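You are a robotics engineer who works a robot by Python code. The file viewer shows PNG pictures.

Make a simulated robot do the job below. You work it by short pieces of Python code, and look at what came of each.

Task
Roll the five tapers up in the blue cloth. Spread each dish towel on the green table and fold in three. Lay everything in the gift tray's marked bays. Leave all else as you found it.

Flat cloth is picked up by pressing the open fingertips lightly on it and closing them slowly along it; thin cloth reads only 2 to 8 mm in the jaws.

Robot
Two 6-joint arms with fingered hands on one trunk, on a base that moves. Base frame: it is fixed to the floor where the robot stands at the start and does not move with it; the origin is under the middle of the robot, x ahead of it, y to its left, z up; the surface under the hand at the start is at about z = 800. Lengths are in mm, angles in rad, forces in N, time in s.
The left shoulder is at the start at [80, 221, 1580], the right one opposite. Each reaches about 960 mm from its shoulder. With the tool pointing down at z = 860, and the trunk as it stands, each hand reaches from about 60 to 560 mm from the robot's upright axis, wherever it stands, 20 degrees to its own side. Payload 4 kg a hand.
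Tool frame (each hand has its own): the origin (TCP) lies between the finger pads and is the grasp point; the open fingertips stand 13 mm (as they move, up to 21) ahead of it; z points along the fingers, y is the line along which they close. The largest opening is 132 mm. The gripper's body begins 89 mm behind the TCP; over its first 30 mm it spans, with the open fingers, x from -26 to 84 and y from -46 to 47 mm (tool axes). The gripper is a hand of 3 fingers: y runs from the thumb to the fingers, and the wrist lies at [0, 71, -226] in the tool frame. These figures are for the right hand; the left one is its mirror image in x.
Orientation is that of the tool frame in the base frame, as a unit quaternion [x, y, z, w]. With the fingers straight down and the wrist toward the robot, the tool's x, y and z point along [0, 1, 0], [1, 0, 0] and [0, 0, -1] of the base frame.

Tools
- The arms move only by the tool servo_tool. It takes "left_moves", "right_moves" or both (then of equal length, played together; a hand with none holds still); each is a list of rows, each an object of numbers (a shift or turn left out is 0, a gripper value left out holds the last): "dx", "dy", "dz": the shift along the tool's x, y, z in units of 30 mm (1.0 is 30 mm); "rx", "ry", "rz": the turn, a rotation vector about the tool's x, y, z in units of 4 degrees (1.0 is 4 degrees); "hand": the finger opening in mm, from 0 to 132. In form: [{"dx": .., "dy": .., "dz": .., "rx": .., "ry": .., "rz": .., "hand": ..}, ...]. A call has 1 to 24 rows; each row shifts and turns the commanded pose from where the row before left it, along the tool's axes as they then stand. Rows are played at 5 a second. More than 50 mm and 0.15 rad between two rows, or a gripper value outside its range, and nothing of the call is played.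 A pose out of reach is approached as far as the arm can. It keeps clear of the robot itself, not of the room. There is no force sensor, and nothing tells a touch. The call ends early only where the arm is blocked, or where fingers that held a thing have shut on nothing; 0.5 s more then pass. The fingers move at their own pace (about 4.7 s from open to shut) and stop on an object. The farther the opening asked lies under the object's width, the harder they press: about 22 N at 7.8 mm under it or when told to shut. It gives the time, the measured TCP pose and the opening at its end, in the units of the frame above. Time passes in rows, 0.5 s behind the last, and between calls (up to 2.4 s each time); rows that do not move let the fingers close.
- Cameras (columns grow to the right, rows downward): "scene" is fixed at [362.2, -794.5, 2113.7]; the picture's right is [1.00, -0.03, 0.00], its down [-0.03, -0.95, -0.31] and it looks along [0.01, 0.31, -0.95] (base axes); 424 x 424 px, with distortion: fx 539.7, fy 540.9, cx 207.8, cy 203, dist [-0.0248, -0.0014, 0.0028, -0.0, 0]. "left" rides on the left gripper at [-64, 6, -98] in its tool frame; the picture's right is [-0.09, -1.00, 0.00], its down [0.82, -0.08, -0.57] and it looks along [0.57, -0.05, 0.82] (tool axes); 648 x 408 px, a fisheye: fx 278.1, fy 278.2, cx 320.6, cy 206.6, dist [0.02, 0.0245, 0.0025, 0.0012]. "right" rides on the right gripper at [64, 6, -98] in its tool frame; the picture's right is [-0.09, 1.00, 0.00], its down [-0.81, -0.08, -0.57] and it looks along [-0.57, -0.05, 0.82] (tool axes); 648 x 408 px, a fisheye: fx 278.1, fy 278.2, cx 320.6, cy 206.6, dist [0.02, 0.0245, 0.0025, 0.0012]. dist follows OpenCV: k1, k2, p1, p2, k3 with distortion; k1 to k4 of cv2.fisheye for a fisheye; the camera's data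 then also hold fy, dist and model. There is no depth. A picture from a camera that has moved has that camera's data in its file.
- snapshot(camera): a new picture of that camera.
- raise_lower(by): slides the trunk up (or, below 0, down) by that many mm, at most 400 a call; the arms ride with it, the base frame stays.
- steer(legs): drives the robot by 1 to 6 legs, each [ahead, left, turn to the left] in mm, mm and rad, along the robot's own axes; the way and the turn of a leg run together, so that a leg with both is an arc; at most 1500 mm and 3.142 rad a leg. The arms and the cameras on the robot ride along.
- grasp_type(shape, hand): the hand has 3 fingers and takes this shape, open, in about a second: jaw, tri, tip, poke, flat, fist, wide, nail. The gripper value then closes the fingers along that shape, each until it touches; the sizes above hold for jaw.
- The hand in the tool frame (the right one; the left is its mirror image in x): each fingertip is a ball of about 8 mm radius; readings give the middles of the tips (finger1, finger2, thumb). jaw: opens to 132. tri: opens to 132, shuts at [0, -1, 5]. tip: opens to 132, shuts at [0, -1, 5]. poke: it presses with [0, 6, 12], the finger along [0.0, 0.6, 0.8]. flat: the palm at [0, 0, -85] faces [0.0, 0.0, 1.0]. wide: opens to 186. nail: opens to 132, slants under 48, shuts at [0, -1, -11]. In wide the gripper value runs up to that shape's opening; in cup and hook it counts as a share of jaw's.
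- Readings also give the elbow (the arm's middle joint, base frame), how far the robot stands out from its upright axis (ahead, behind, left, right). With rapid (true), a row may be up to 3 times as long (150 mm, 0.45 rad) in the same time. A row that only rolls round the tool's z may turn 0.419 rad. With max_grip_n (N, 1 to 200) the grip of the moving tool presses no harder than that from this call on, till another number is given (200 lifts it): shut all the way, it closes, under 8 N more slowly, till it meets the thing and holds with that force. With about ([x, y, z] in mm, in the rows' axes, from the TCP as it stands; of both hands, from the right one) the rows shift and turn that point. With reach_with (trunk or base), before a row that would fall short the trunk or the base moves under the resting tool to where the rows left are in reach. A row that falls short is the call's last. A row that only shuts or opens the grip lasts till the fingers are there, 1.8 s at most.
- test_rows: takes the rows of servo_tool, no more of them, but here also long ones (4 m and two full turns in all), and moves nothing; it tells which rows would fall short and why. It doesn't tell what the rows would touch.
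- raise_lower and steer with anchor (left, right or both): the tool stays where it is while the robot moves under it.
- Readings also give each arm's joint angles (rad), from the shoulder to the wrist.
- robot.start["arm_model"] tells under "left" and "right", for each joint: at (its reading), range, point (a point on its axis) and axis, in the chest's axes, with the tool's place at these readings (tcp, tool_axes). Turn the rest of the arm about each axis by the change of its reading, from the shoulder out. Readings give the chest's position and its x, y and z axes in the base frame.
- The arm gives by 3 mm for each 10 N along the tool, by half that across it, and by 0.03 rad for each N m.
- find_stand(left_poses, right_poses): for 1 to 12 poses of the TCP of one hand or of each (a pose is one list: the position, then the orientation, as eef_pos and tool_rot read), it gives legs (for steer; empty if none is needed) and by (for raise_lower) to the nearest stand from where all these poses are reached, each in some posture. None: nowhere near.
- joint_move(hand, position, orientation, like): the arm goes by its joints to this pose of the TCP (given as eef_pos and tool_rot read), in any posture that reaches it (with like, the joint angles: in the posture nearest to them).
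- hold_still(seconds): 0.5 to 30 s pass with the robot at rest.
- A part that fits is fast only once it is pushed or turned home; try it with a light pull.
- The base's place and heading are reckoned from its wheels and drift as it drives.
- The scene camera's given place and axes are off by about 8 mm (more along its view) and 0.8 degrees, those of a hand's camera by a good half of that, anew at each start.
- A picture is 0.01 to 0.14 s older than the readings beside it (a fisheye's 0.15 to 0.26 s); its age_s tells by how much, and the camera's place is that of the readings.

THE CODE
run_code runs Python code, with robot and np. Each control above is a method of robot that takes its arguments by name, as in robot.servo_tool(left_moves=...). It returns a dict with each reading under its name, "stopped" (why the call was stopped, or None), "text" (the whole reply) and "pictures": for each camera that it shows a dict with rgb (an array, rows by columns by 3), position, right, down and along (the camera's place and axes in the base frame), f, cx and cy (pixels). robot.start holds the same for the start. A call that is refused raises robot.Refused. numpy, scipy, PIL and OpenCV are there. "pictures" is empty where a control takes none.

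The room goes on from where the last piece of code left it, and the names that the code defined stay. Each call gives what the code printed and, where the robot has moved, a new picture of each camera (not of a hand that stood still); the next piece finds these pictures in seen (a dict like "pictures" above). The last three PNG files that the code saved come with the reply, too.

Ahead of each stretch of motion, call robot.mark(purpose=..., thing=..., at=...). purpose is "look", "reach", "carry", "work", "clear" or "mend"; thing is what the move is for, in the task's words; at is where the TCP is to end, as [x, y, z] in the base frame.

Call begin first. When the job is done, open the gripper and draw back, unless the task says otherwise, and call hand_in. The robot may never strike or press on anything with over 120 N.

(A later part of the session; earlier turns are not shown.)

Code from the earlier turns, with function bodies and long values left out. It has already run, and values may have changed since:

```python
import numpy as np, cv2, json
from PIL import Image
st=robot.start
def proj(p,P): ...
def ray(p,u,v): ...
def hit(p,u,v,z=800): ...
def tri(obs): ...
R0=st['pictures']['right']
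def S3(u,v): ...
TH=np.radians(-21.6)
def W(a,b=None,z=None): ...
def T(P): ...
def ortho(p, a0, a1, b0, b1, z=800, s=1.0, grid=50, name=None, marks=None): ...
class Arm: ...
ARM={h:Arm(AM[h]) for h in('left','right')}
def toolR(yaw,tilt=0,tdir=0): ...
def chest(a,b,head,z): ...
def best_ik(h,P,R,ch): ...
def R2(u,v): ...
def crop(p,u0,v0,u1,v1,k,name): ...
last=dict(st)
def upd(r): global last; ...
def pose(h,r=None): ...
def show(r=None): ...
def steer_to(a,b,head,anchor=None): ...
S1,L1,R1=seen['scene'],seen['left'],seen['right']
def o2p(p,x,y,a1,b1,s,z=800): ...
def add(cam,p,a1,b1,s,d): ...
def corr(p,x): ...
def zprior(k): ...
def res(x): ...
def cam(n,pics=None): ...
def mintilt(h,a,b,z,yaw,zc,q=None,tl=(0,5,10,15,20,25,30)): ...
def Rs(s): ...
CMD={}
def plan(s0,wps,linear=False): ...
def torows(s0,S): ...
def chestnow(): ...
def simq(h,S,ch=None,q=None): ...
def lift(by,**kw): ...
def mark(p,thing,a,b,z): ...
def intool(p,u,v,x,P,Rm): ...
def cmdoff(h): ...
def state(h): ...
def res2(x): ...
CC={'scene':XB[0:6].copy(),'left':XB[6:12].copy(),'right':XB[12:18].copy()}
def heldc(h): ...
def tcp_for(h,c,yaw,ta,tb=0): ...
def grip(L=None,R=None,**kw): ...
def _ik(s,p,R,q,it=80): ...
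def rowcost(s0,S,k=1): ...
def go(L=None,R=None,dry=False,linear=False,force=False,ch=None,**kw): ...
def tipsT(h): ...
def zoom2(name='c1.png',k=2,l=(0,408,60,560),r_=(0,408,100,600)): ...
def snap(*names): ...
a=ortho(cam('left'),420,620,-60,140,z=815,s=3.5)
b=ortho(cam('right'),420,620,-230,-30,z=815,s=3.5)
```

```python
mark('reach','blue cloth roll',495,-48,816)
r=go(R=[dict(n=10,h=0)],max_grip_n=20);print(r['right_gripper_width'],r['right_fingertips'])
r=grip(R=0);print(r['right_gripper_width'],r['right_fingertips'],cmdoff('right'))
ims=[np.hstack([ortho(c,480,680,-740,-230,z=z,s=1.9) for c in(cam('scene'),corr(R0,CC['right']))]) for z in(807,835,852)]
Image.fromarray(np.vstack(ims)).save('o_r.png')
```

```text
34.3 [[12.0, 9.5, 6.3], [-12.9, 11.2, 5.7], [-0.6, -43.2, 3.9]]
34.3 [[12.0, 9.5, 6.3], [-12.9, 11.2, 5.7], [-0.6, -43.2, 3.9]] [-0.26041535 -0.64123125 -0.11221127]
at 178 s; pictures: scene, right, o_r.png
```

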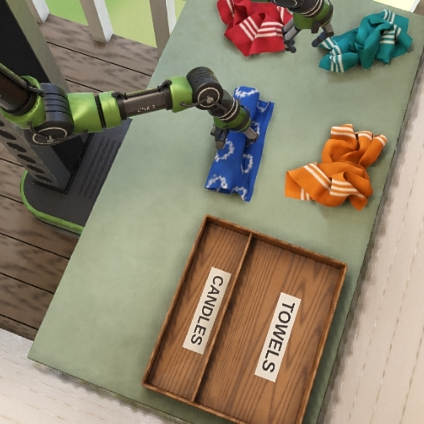

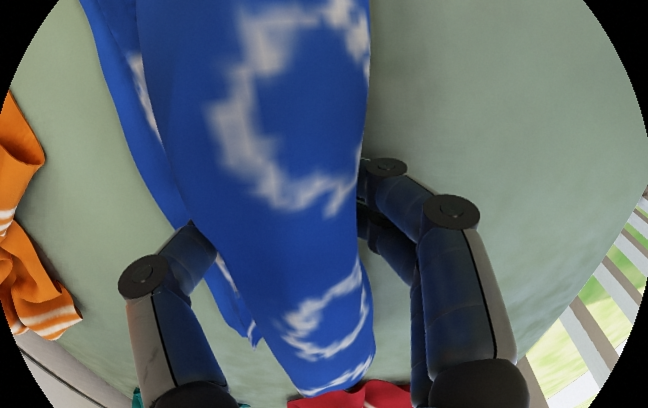

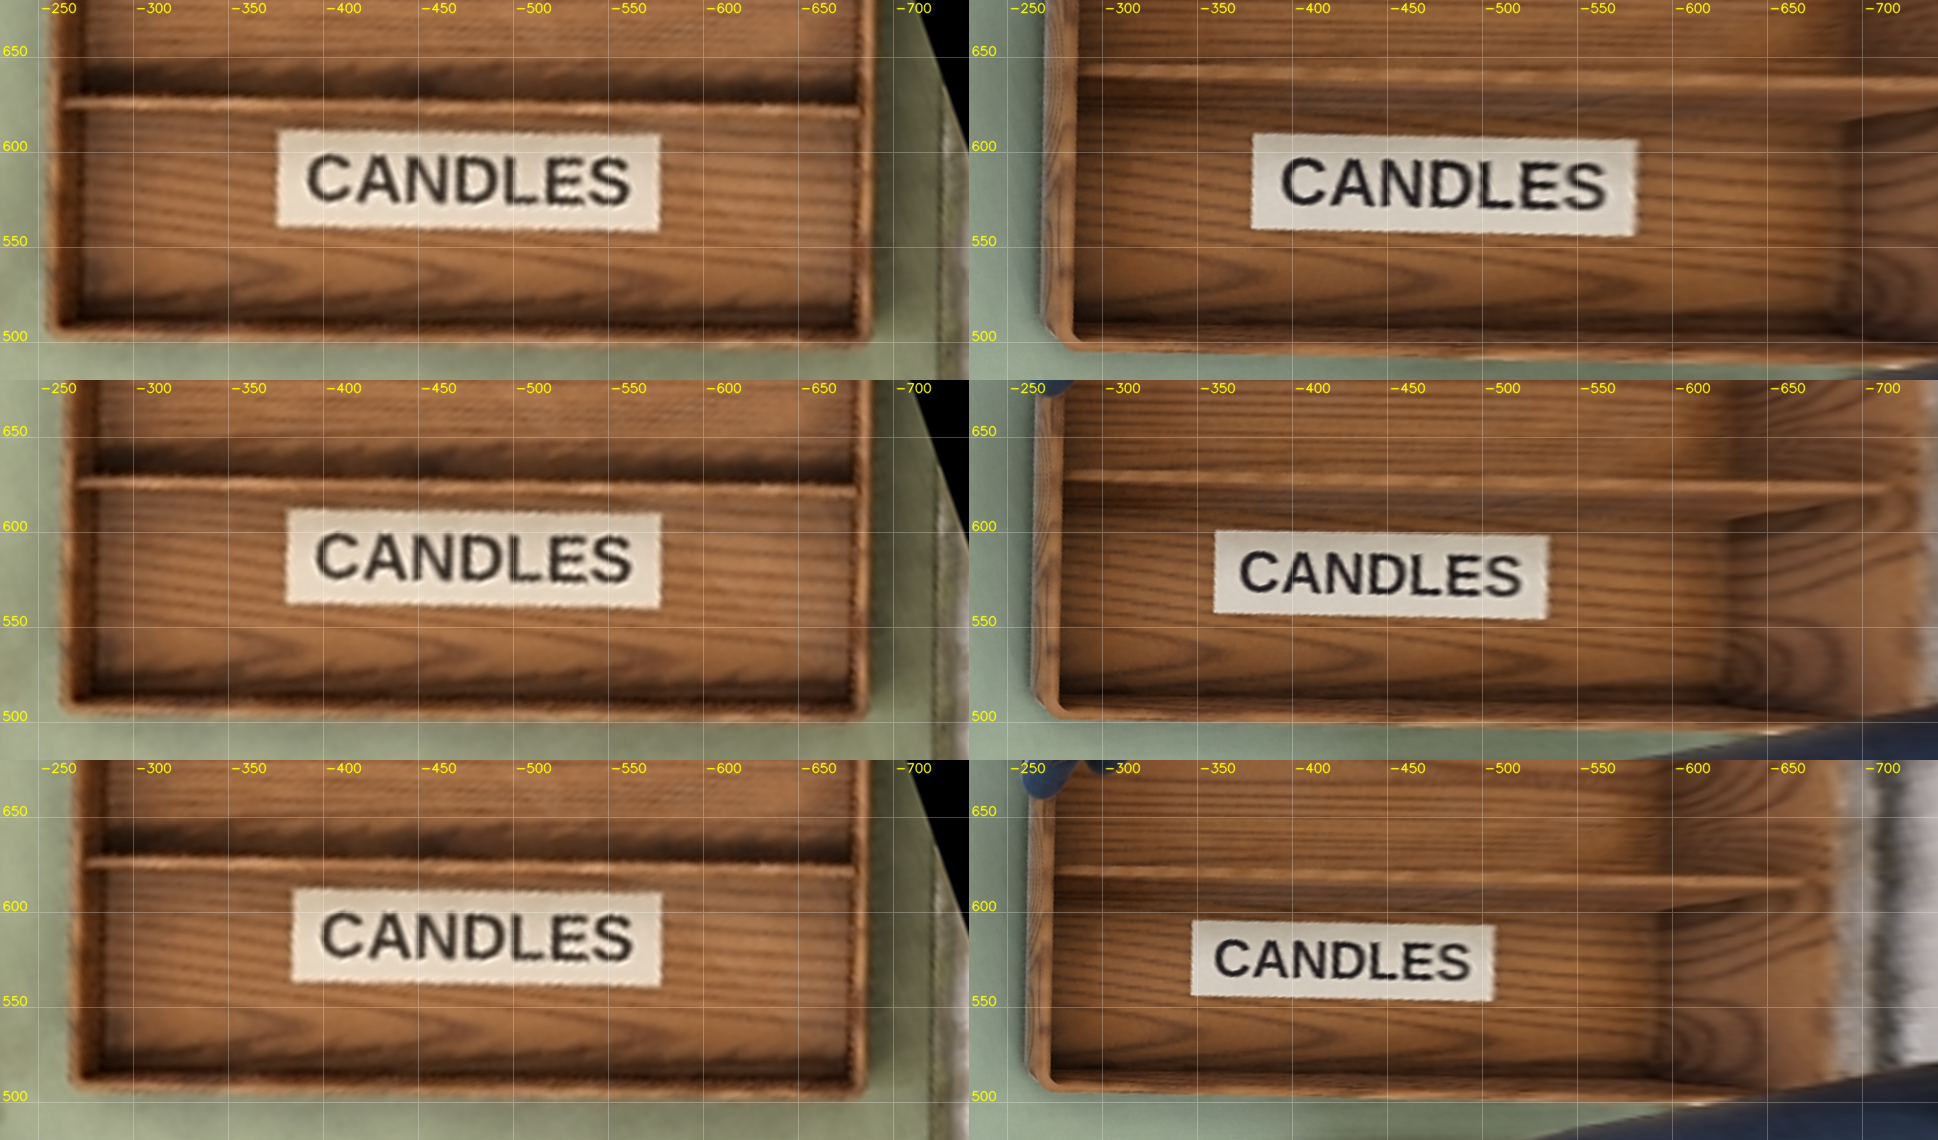

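```python
mark('carry','blue cloth roll',490,-60,905)
r=go(R=[dict(n=4,z=842),dict(n=5,a=490,b=-60,z=905)]);print(r['right_gripper_width'],r['right_fingertips']);show()
```

```text
34.3 [[12.0, 9.5, 6.3], [-12.9, 11.2, 5.7], [-0.6, -43.2, 3.9]]
left T [600.8 195.5 949.8] yaw -154.9 z [-0. -0. -1.] w 40.8 q [0.042, 0.211, 1.646, -0.265, -1.211, -2.738]
right T [489.8 -59.9 906. ] yaw -178.2 z [-0. -0. -1.] w 34.3 q [-0.607, 0.077, 1.688, -0.391, -1.182, -2.522]
t 180.7 base [-27.4, -71.3, -0.377] chest [-23.6, -72.1, 1475.1] stopped None
at 181 s; pictures: scene, right
```

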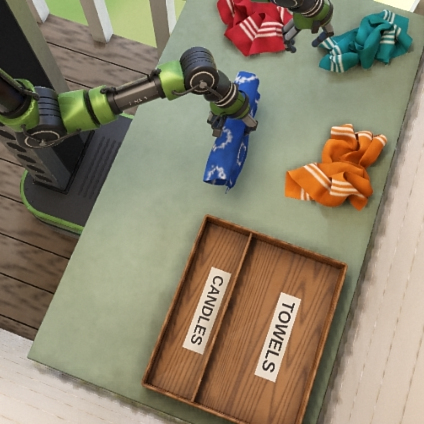

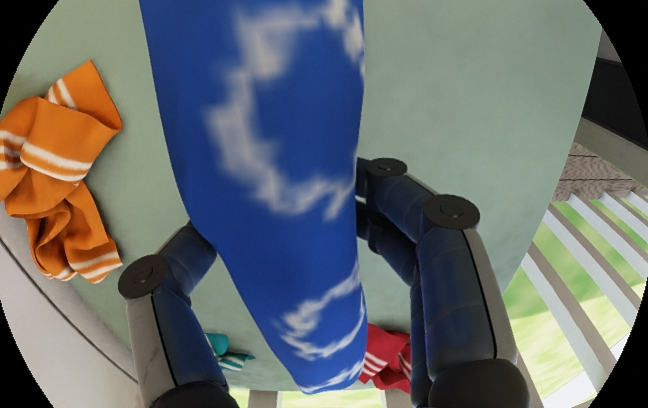

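```python
snap('left');crop(seen['left'],0,60,300,380,3.5,'c1.png')
ortho(cam('scene'),380,620,-260,160,z=915,s=2.6,name='o_s.png');
```

```text
at 182 s; pictures: c1.png, o_s.png
```

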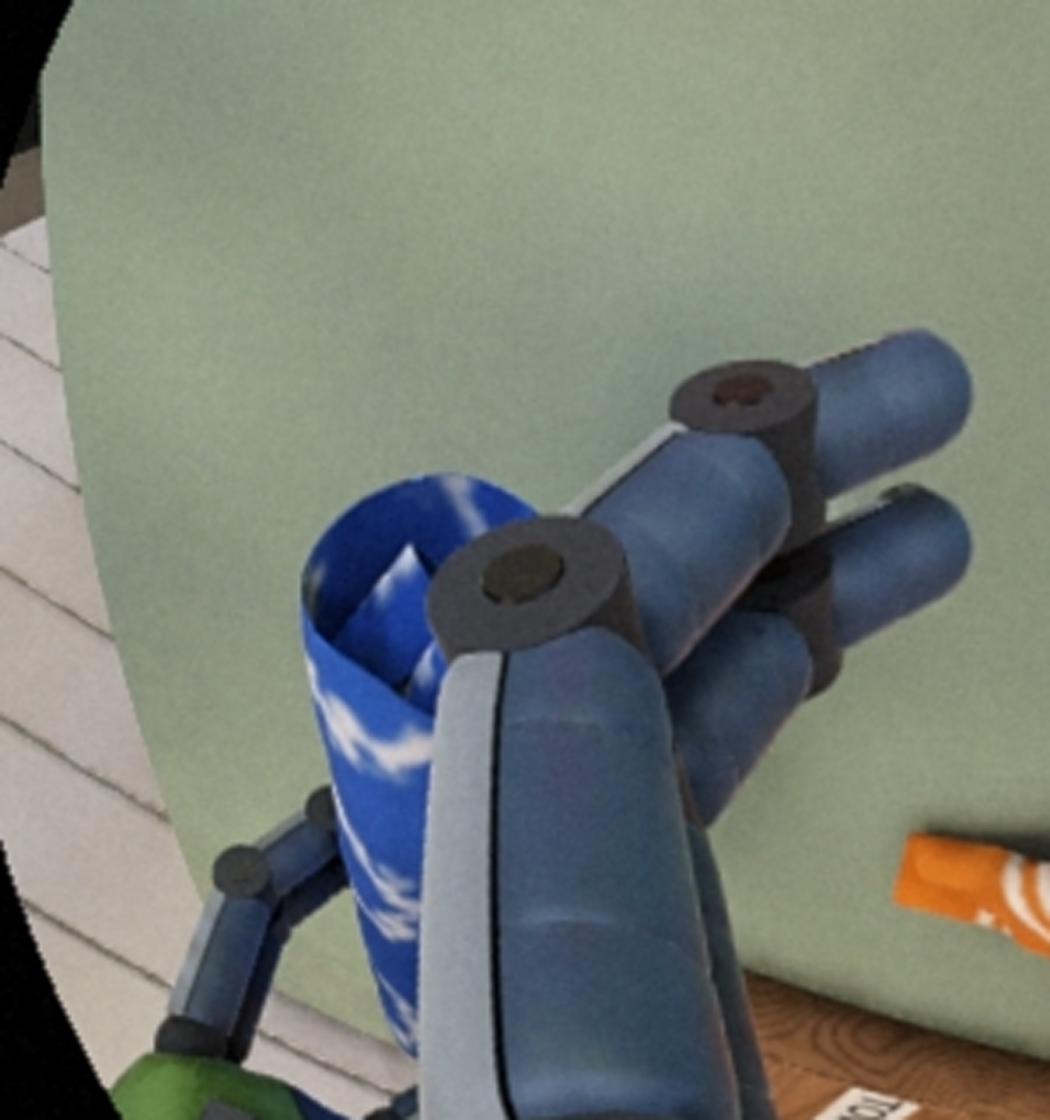

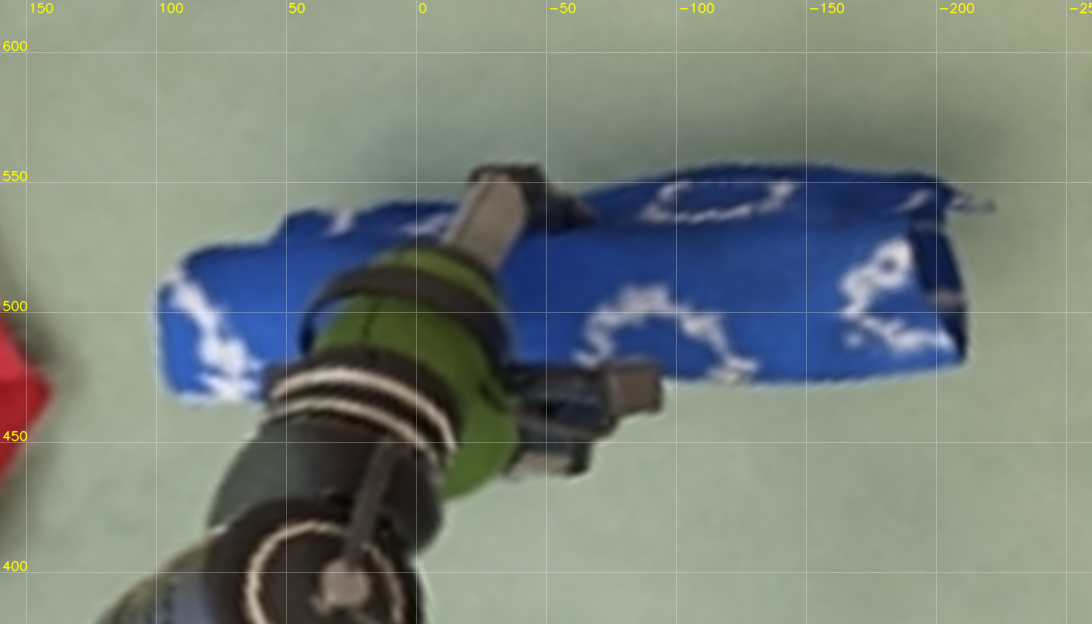

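```python
Rw=[dict(n=8,a=520,b=-175,z=928,yaw=122,ta=0),dict(n=8,a=590,b=-330,z=932,yaw=60,ta=8),dict(n=8,a=655,b=-478,z=928,yaw=-1,ta=16)]
S=go(R=Rw,dry=True,linear=True)['right'];Q,E=simq('right',S);print(np.c_[S[:,:5],Q,E].round(2)[::3])
for p in((655,-478,875,14),(612,-478,863,8),(577,-478,860,6),(575,-478,828,2),(565,-478,845,4),(565,-478,900,16)):
    q,e=simq('right',[[p[0],p[1],p[2],-1,p[3],0,0]],q=Q[-1]);print(p,q.round(2),e.round(1))
```

```text
right n 24 ikerr 1.6 at [] qmin [-0.58  0.08  0.86 -0.72 -2.01 -2.42] qmax [ 0.31  0.69  1.69 -0.12 -1.22 -0.31] dq 0.1
right hand would fall short: row 20 (row 20: joint 5 at its end (1 is at the shoulder); short by 9.0 mm and 0.07 rad; another posture of the arm reaches the last pose; with reach_with the robot looks for a place from which the rows are in reach)

[[ 4.9347e+02 -7.4580e+01  9.0786e+02  1.7433e+02 -1.4000e-01 -5.8000e-01
   8.0000e-02  1.6800e+00 -4.4000e-01 -1.2200e+00 -2.4200e+00  0.0000e+00]
 [ 5.0484e+02 -1.1762e+02  9.1649e+02  1.5190e+02 -8.0000e-02 -5.2000e-01
   1.0000e-01  1.6800e+00 -5.9000e-01 -1.4000e+00 -2.1400e+00  0.0000e+00]
 [ 5.1621e+02 -1.6065e+02  9.2512e+02  1.2948e+02 -2.0000e-02 -4.5000e-01
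   1.5000e-01  1.6500e+00 -6.7000e-01 -1.6000e+00 -1.9000e+00  0.0000e+00]
 [ 5.3750e+02 -2.1375e+02  9.2900e+02  1.0650e+02  2.0000e+00 -3.3000e-01
   2.0000e-01  1.5900e+00 -7.2000e-01 -1.7400e+00 -1.6600e+00  0.0000e+00]
 [ 5.6375e+02 -2.7188e+02  9.3050e+02  8.3250e+01  5.0000e+00 -1.9000e-01
   2.7000e-01  1.5000e+00 -7.1000e-01 -1.8600e+00 -1.4000e+00  0.0000e+00]
 [ 5.9000e+02 -3.3000e+02  9.3200e+02  6.0000e+01  8.0000e+00 -5.0000e-02
   3.7000e-01  1.3800e+00 -6.3000e-01 -1.9500e+00 -1.1300e+00  0.0000e+00]
 [ 6.1438e+02 -3.8550e+02  9.3050e+02  3.7120e+01  1.1000e+01  9.0000e-02
   4.7000e-01  1.2200e+00 -4.8000e-01 -2.0100e+00 -8.3000e-01  1.2000e-01]
 [ 6.3875e+02 -4.4100e+02  9.2900e+02  1.4250e+01  1.4000e+01  2.3000e-01
   5.9000e-01  1.0300e+00 -2.7000e-01 -2.0000e+00 -5.2000e-01  0.0000e+00]]
(655, -478, 875, 14) [[ 0.31  0.83  0.44 -0.12 -1.7  -0.28]] [0.1]
(612, -478, 863, 8) [[ 0.32  0.73  0.58 -0.16 -1.84 -0.3 ]] [0.]
(577, -478, 860, 6) [[ 0.33  0.6   0.8  -0.18 -1.96 -0.33]] [0.]
(575, -478, 828, 2) [[ 0.32  0.81  0.3  -0.19 -1.74 -0.27]] [1.]
(565, -478, 845, 4) [[ 0.33  0.61  0.73 -0.19 -1.94 -0.33]] [0.]
(565, -478, 900, 16) [[ 0.37  0.39  1.25 -0.15 -2.01 -0.39]] [11.5]
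at 182 s; pictures: scene
```

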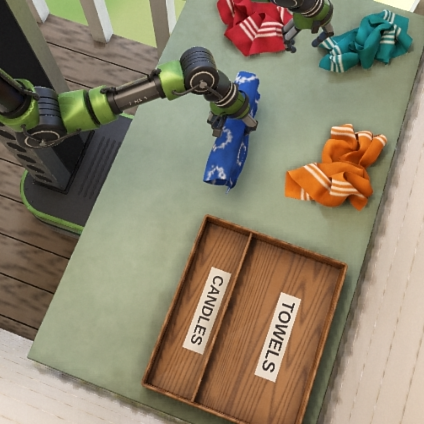

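```python
np.set_printoptions(suppress=True,linewidth=170)
Rw=[dict(n=8,a=520,b=-175,z=928,yaw=122,ta=0),dict(n=8,a=600,b=-330,z=930,yaw=60,ta=10),dict(n=8,a=655,b=-478,z=922,yaw=-1,ta=17)]
S=go(R=Rw,dry=True,linear=True)
mark('carry','blue cloth roll',655,-478,922)
r=go(R=Rw,linear=True);show();print(r['right_fingertips'])
snap('scene');ortho(cam('scene'),450,760,-740,-230,z=925,s=2.2,name='o_s.png');
```

```text
right n 24 ikerr 0.0 at [] qmin [-0.58  0.08  0.87 -0.72 -1.98 -2.42] qmax [ 0.31  0.67  1.69 -0.11 -1.22 -0.31] dq 0.1
every row is in reach

left T [600.6 194.4 949.7] yaw -154.9 z [-0. -0. -1.] w 40.8 q [0.044, 0.209, 1.651, -0.264, -1.211, -2.738]
right T [ 656.2 -478.2  922.5] yaw -1.0 z [ 0.3  -0.   -0.96] w 33.3 q [0.309, 0.651, 0.918, -0.117, -1.948, -0.311]
t 187.9 base [-27.4, -71.3, -0.377] chest [-23.2, -74.3, 1475.1] stopped None
[[12.4, 9.6, 6.0], [-12.1, 8.9, 4.7], [-0.6, -43.2, 3.9]]
at 189 s; pictures: scene, right, o_s.png
```

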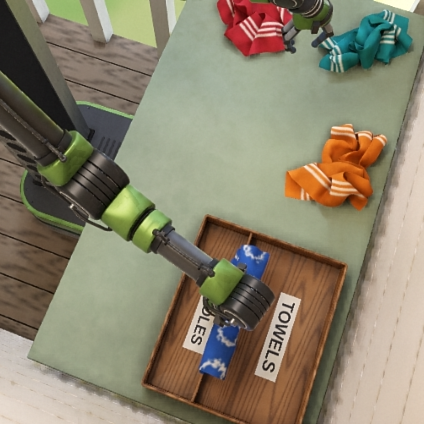

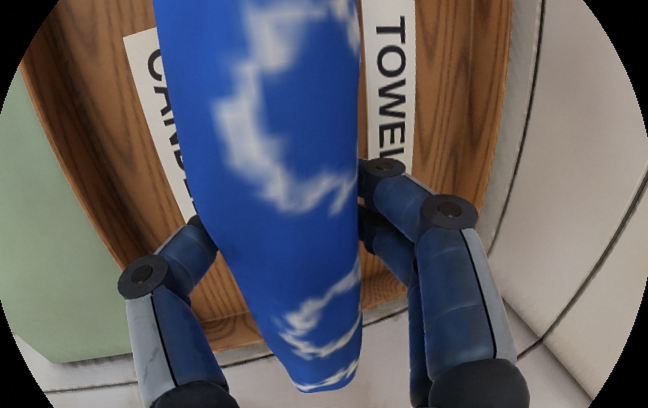

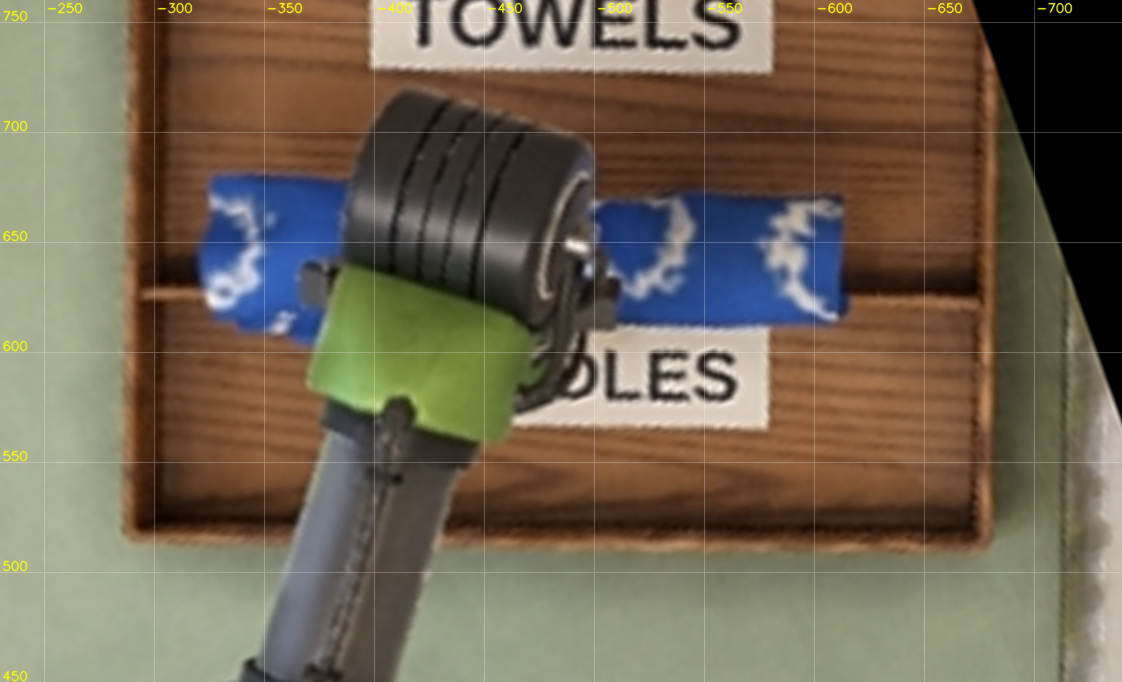

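```python
mark('carry','blue cloth roll',578,-486,828)
Rw=[dict(n=4,a=648,b=-486,z=882,ta=14),dict(n=5,a=595,z=864,ta=8),dict(n=3,a=579,z=848,ta=4),dict(n=4,a=578,z=828,ta=3)]
go(R=Rw,dry=True)
r=go(R=Rw);show();print(r['right_fingertips'],cmdoff('right'))
snap('scene');ortho(cam('scene'),450,760,-740,-230,z=835,s=2.2,name='o_s.png');
```

```text
right n 16 ikerr 0.2 at [] qmin [ 0.31  0.64  0.3  -0.19 -1.92 -0.33] qmax [ 0.34  0.81  0.84 -0.12 -1.73 -0.28] dq 0.09
every row is in reach

left T [600.5 194.5 949.8] yaw -154.9 z [-0. -0. -1.] w 40.8 q [0.044, 0.209, 1.651, -0.264, -1.211, -2.738]
right T [ 577.7 -485.2  827.8] yaw -0.9 z [ 0.06  0.   -1.  ] w 33.3 q [0.333, 0.733, 0.457, -0.19, -1.801, -0.302]
t 193.2 base [-27.4, -71.3, -0.377] chest [-23.4, -74.1, 1475.1] stopped None
[[12.4, 9.6, 6.0], [-12.1, 8.9, 4.7], [-0.6, -43.2, 3.9]] [ 0.37951901 -0.39261269 -0.1504457 ]
at 194 s; pictures: scene, right, o_s.png
```

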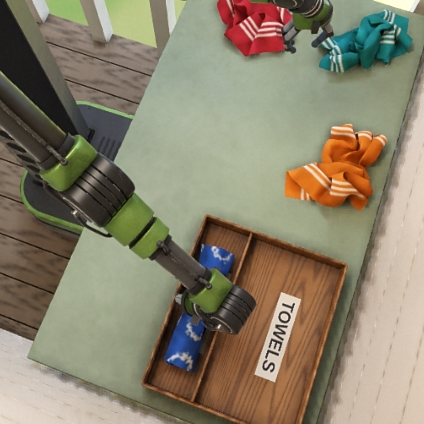

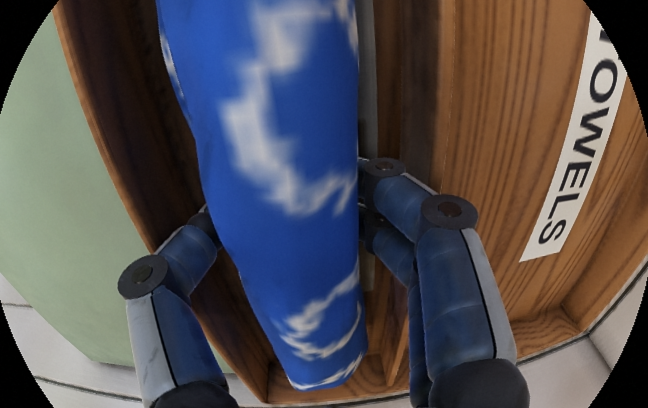

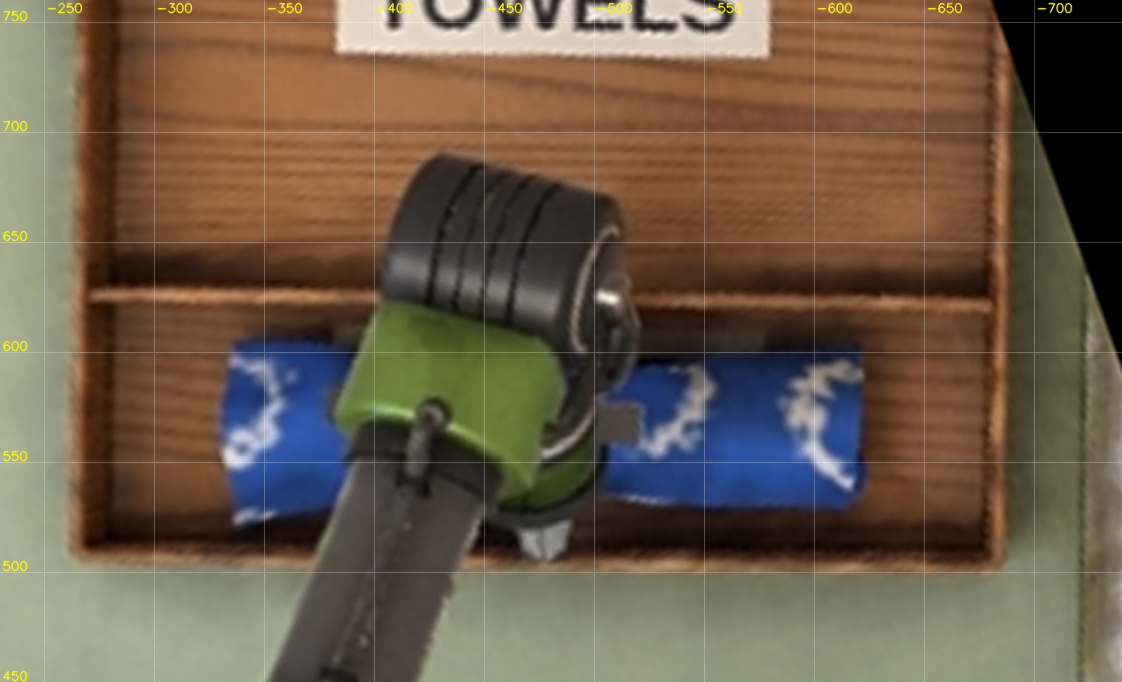

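```python
mark('clear','blue cloth roll',585,-440,915)
r=go(R=[dict(n=1,z=825),dict(n=5,a=569,z=835,h=56,ta=3),dict(n=3,a=568,z=862,h=70,ta=8),dict(n=4,a=585,b=-470,z=910,ta=22)]);show()
```

```text
left T [600.5 194.6 949.8] yaw -154.9 z [-0. -0. -1.] w 40.8 q [0.042, 0.209, 1.649, -0.264, -1.21, -2.738]
right T [ 571.8 -483.6  873.2] yaw -1.1 z [ 0.2   0.01 -0.98] w 68.9 q [0.356, 0.473, 1.066, -0.168, -2.009, -0.374]
t 197.1 base [-27.4, -71.3, -0.377] chest [-23.7, -73.7, 1475.2] stopped None
at 197 s; pictures: scene, right
```

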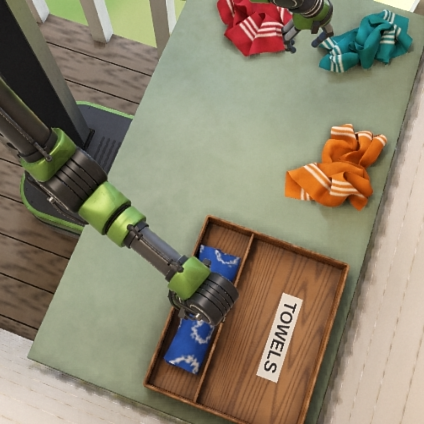

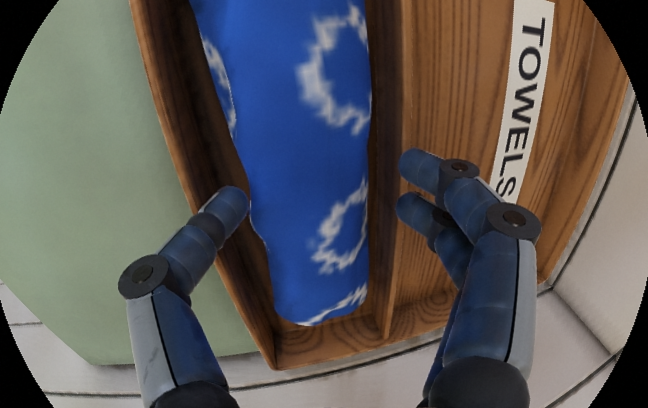

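```python
print(last['text'][:600]);print([k for k in last if k not in st])
ortho(cam('scene'),450,760,-740,-230,z=830,s=2.2,name='o_s.png')
snap('left')
ims=[ortho(c,620,920,-200,180,z=812,s=2.4) for c in(cam('scene'),cam('left'),corr(L1,CC['left']))]
Image.fromarray(np.hstack(ims[:2])).save('o_r.png')
crop(L1,50,30,260,240,5,'c1.png')
```

```text
time: 197.1
left_eef_pos: [630.0, -40.1, 949.8]
left_tool_rot: [0.728, -0.685, -0.001, 0.001]
left_gripper_width: 40.8
left_shape: jaw
left_fingertips: [[-12.0, 28.0, 5.7], [11.5, 27.9, 4.5], [-0.3, -29.4, 3.7]]
left_joint angles: [0.042, 0.209, 0.0, 1.649, -0.264, -1.21, -2.738]
left_elbow: [237.0, 67.0, 1116.0]
right_eef_pos: [353.6, -660.1, 873.2]
right_tool_rot: [0.828, 0.552, 0.059, 0.08]
right_gripper_width: 68.9
right_shape: jaw
right_fingertips: [[11.4, 43.3, 4.9], [-11.7, 42.1, 5.0], [-0.6, -43.2, 3.9]]
right_joint angles: [0.356, 0.473, 0.0, 1.066, -0.168, -2.009, -0.374]
right_elbow
['right hand out of reach, approached as far as the arm can', "right joints allow a turn about the tool's z of"]
at 197 s; pictures: o_s.png, o_r.png, c1.png
```

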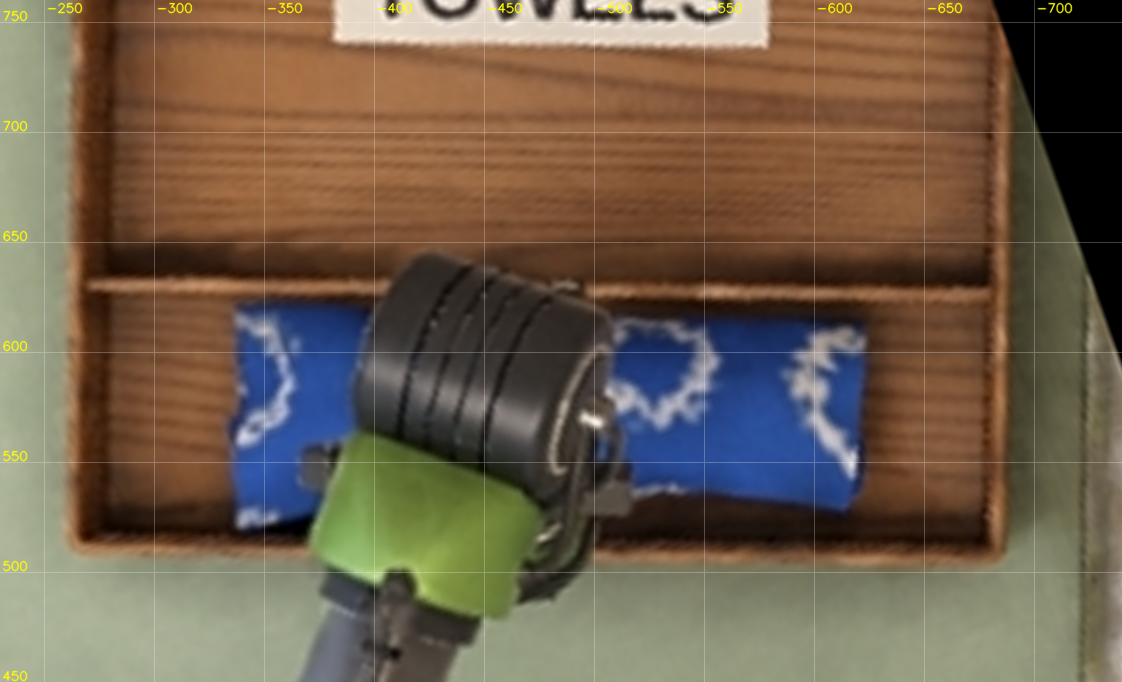

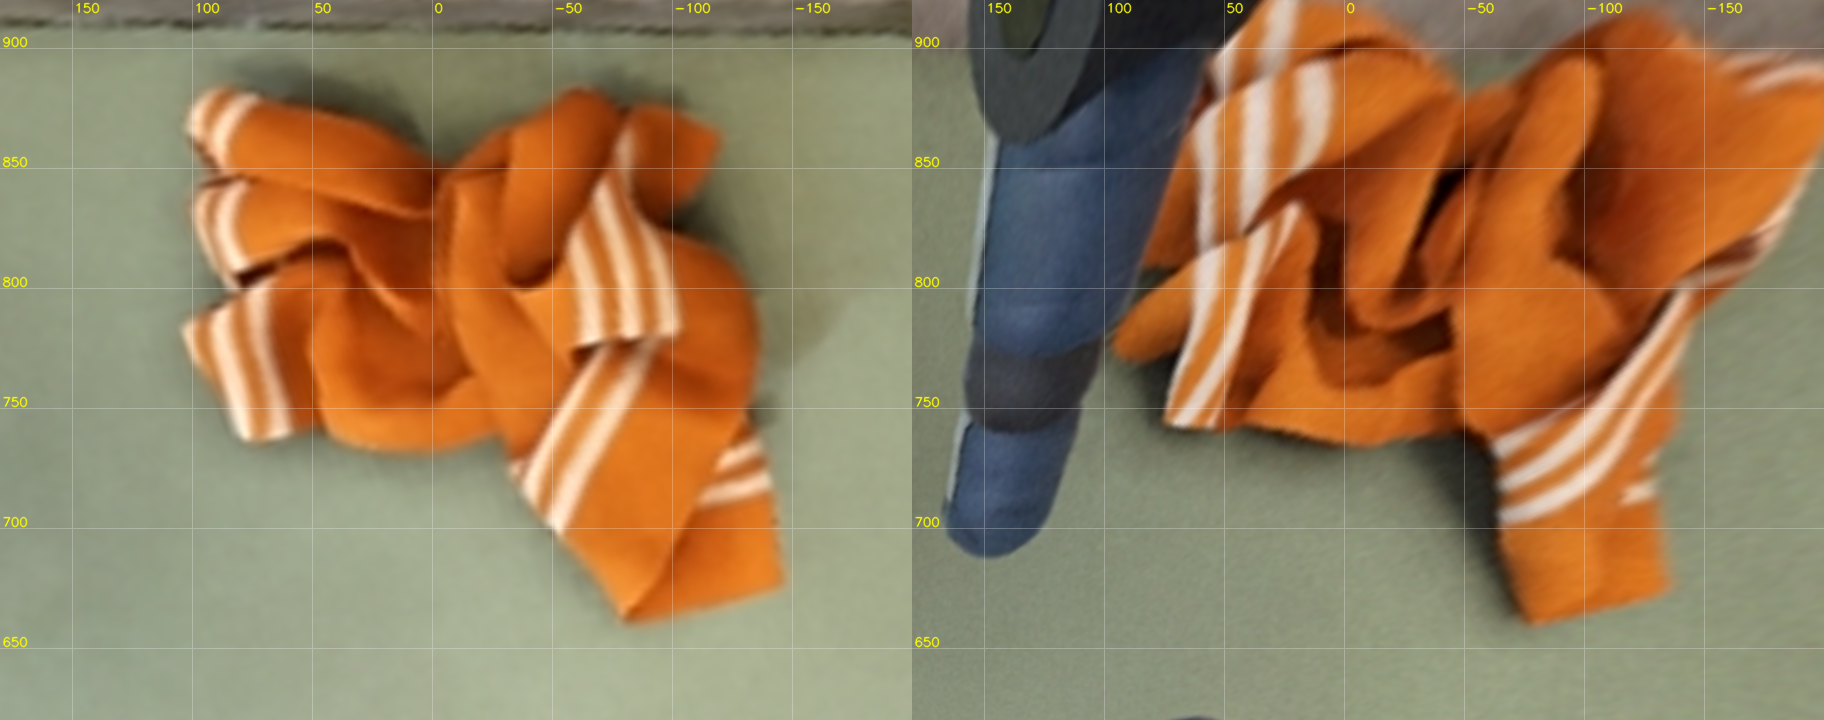

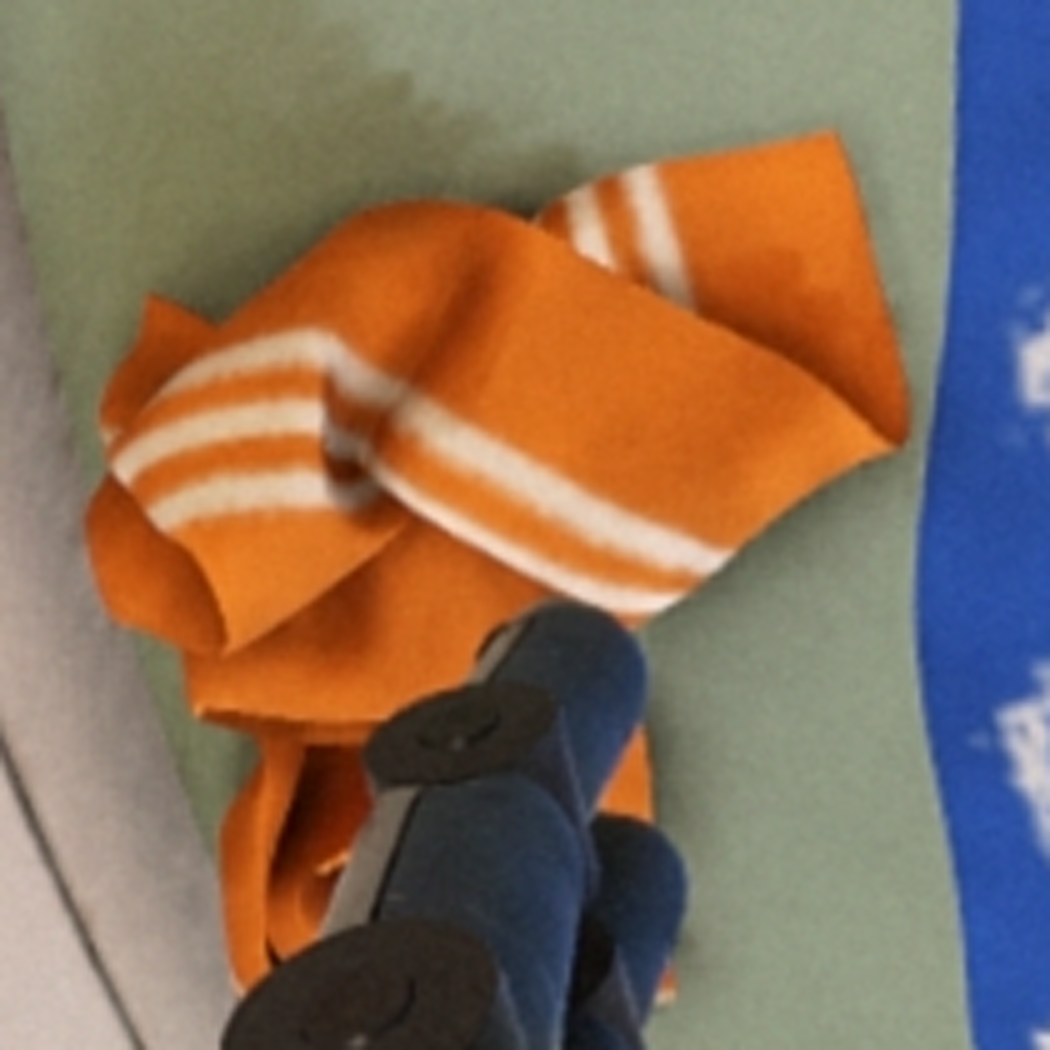

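```python
def feas(h,a,b,z,yaw,ta,st_,zc,tb=0,head=TH):
    c,C=chest(st_[0]+6,st_[1],head,zc);P=C.T@(W(a,b,z)-c);R=C.T@Rs([0,0,0,yaw,ta,tb]);best=None
    sh=np.array([75,221 if h=='left' else -221]);w=P+R@np.array([0,71,-226]);az=np.arctan2(w[1]-sh[1],w[0]-sh[0])
    for j7 in(-2.5,-1,1,2.5):
        q,e=ARM[h].ik(P,R,[az if h=='left' else -az,.3,1.3,0,-1.2,j7])
        if e<1 and q[4]<0 and(best is None or ARM[h].margin(q)>ARM[h].margin(best)):best=q
    return None if best is None else best.round(2)
stn=(110,-60)
for zc in(1580,1450,1380):
    print(zc)
    for h,a,b,z,yaw,ta in(('left',852,-108,815,-170,0),('right',690,-130,815,140,0),('left',370,75,815,-165,0),('right',370,-195,815,165,0),('left',800,75,815,-165,0),('right',800,-195,815,165,0),('left',780,80,1290,-165,20),('right',780,-200,1290,165,20)):
        print('  ',h,a,b,z,feas(h,a,b,z,yaw,ta,stn,zc))
```

```text
1580
   left 852 -108 815 None
   right 690 -130 815 None
   left 370 75 815 [-0.77 -0.47  1.57 -0.8  -0.88 -1.65]
   right 370 -195 815 [-0.76 -0.48  1.57 -0.8  -0.86 -1.66]
   left 800 75 815 None
   right 800 -195 815 None
   left 780 80 1290 [-0.22  0.44  1.94 -0.36 -1.39 -2.75]
   right 780 -200 1290 [-0.21  0.44  1.94 -0.35 -1.39 -2.76]
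1450
   left 852 -108 815 None
   right 690 -130 815 [-0.41  0.3   1.2  -0.66 -1.22 -1.89]
   left 370 75 815 [-0.77 -0.61  2.05 -0.65 -1.14 -1.92]
   right 370 -195 815 [-0.75 -0.61  2.05 -0.65 -1.12 -1.93]
   left 800 75 815 [-0.19  0.53  0.84 -0.42 -0.77 -2.47]
   right 800 -195 815 [-0.19  0.53  0.84 -0.41 -0.77 -2.48]
   left 780 80 1290 [-0.22  0.7   1.97 -0.36 -1.67 -2.86]
   right 780 -200 1290 [-0.21  0.7   1.98 -0.35 -1.67 -2.86]
1380
   left 852 -108 815 None
   right 690 -130 815 [-0.41  0.28  1.43 -0.62 -1.39 -2.02]
   left 370 75 815 [-0.77 -0.63  2.27 -0.61 -1.29 -2.04]
   right 370 -195 815 [-0.75 -0.64  2.27 -0.6  -1.28 -2.05]
   left 800 75 815 [-0.19  0.48  1.13 -0.35 -0.99 -2.59]
   right 800 -195 815 [-0.19  0.48  1.13 -0.34 -0.99 -2.6 ]
   left 780 80 1290 [-0.22  0.87  1.94 -0.37 -1.8  -2.9 ]
   right 780 -200 1290 [-0.21  0.87  1.94 -0.36 -1.8  -2.9 ]
at 197 s; pictures: none, as the robot has not moved
```

```python
_go=go
def go(*a,**k):
    r=_go(*a,**k)
    if not k.get('dry'):
        for key in r:
            if 'out of reach' in key or 'short' in key: print('SHORT:',key,r[key])
    return r
Rw=[dict(n=5,a=590,b=-440,z=905,yaw=30,ta=17,h=26),dict(n=8,a=520,b=-340,z=945,yaw=98,ta=12),dict(n=8,a=450,b=-260,z=960,yaw=160,ta=0)]
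Lw=[dict(n=8,a=620,b=120,z=965,yaw=-140,ta=8,h=26),dict(n=13,a=690,b=-70,z=985,yaw=-120,ta=18)]
go(Lw,Rw,dry=True,linear=True);
```

```text
left n 22 ikerr 0.0 at [] qmin [-0.5   0.22  1.14 -0.85 -1.45 -2.68] qmax [ 0.01  0.57  1.64 -0.3  -1.21 -1.5 ] dq 0.06
right n 22 ikerr 0.0 at [] qmin [-0.19 -0.17  1.1  -0.7  -1.99 -2.62] qmax [ 0.33  0.46  2.1  -0.22 -1.33 -0.45] dq 0.12
every row is in reach
at 197 s; pictures: scene
```

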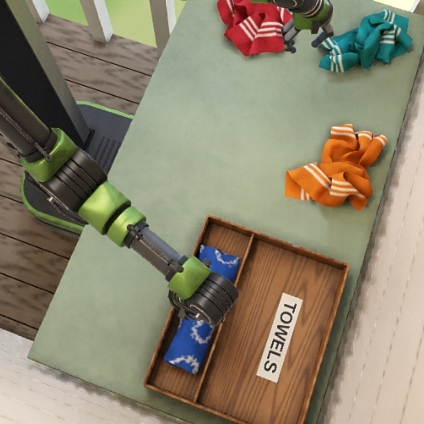

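```python
mark('reach','orange towel',830,-83,985)
r=go(Lw,Rw,linear=True)
r=steer_to(140,-90,TH);CMD.clear();show()
```

```text
left T [828.2 -81.1 985.5] yaw -118.9 z [ 0.31 -0.   -0.95] w 26.3 q [-0.503, 0.55, 1.173, -0.853, -1.452, -1.51]
right T [ 588.2 -271.6  958.5] yaw 160.3 z [-0. -0. -1.] w 25.5 q [-0.201, -0.176, 2.108, -0.356, -1.328, -2.613]
t 205.1 base [101.0, -131.3, -0.372] chest [99.9, -135.8, 1475.2] stopped None
at 205 s; pictures: scene, right, left
```

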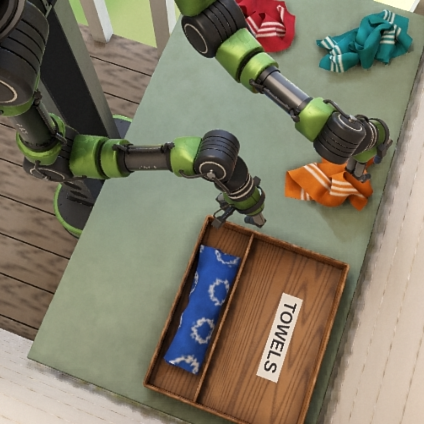

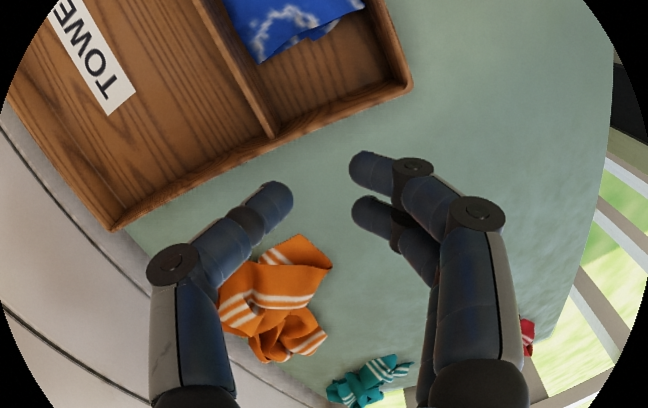

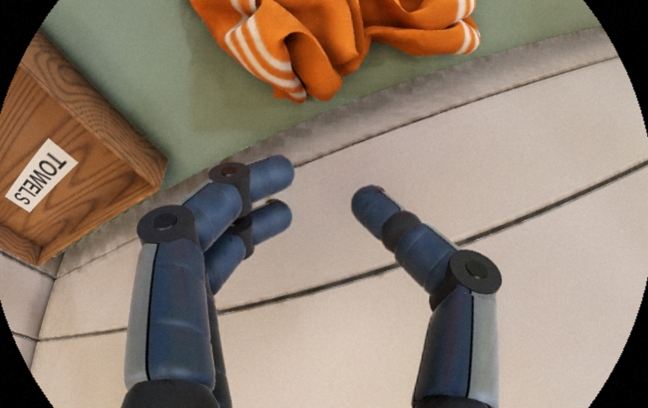

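```python
crop(seen['scene'],150,230,270,390,7,'c2.png')
a=cv2.resize(seen['left']['rgb'][0:130,170:420],None,fx=4,fy=4,interpolation=cv2.INTER_CUBIC)
b=cv2.resize(seen['right']['rgb'][0:130,190:440],None,fx=4,fy=4,interpolation=cv2.INTER_CUBIC)
Image.fromarray(np.vstack([a,b])).save('c1.png')
SB=corr(S1,CC['scene']);LB=corr(L1,CC['left'])
X,e=tri([(SB,*o2p(SB,721,135,920,180,2.4,812)),(LB,50+150/5-.4,30+295/5-.4)]);print(T(X).round(1),e)
X,e=tri([(SB,*o2p(SB,784,584,920,180,2.4,812)),(LB,50+836/5-.4,30+131/5-.4)]);print(T(X).round(1),e)
ims=[ortho(c,620,920,-200,100,z=803,s=2.4) for c in(cam('right'),cam('left'))]
Image.fromarray(np.hstack(ims)).save('o_r.png')
```

```text
[ 865.1 -117.6  802.5] [array([-0.1,  0.2]), array([-0.1,  0.4])]
[ 676.5 -143.8  801.7] [array([-0.2,  0.1]), array([-0.4,  0.4])]
at 205 s; pictures: c2.png, c1.png, o_r.png
```

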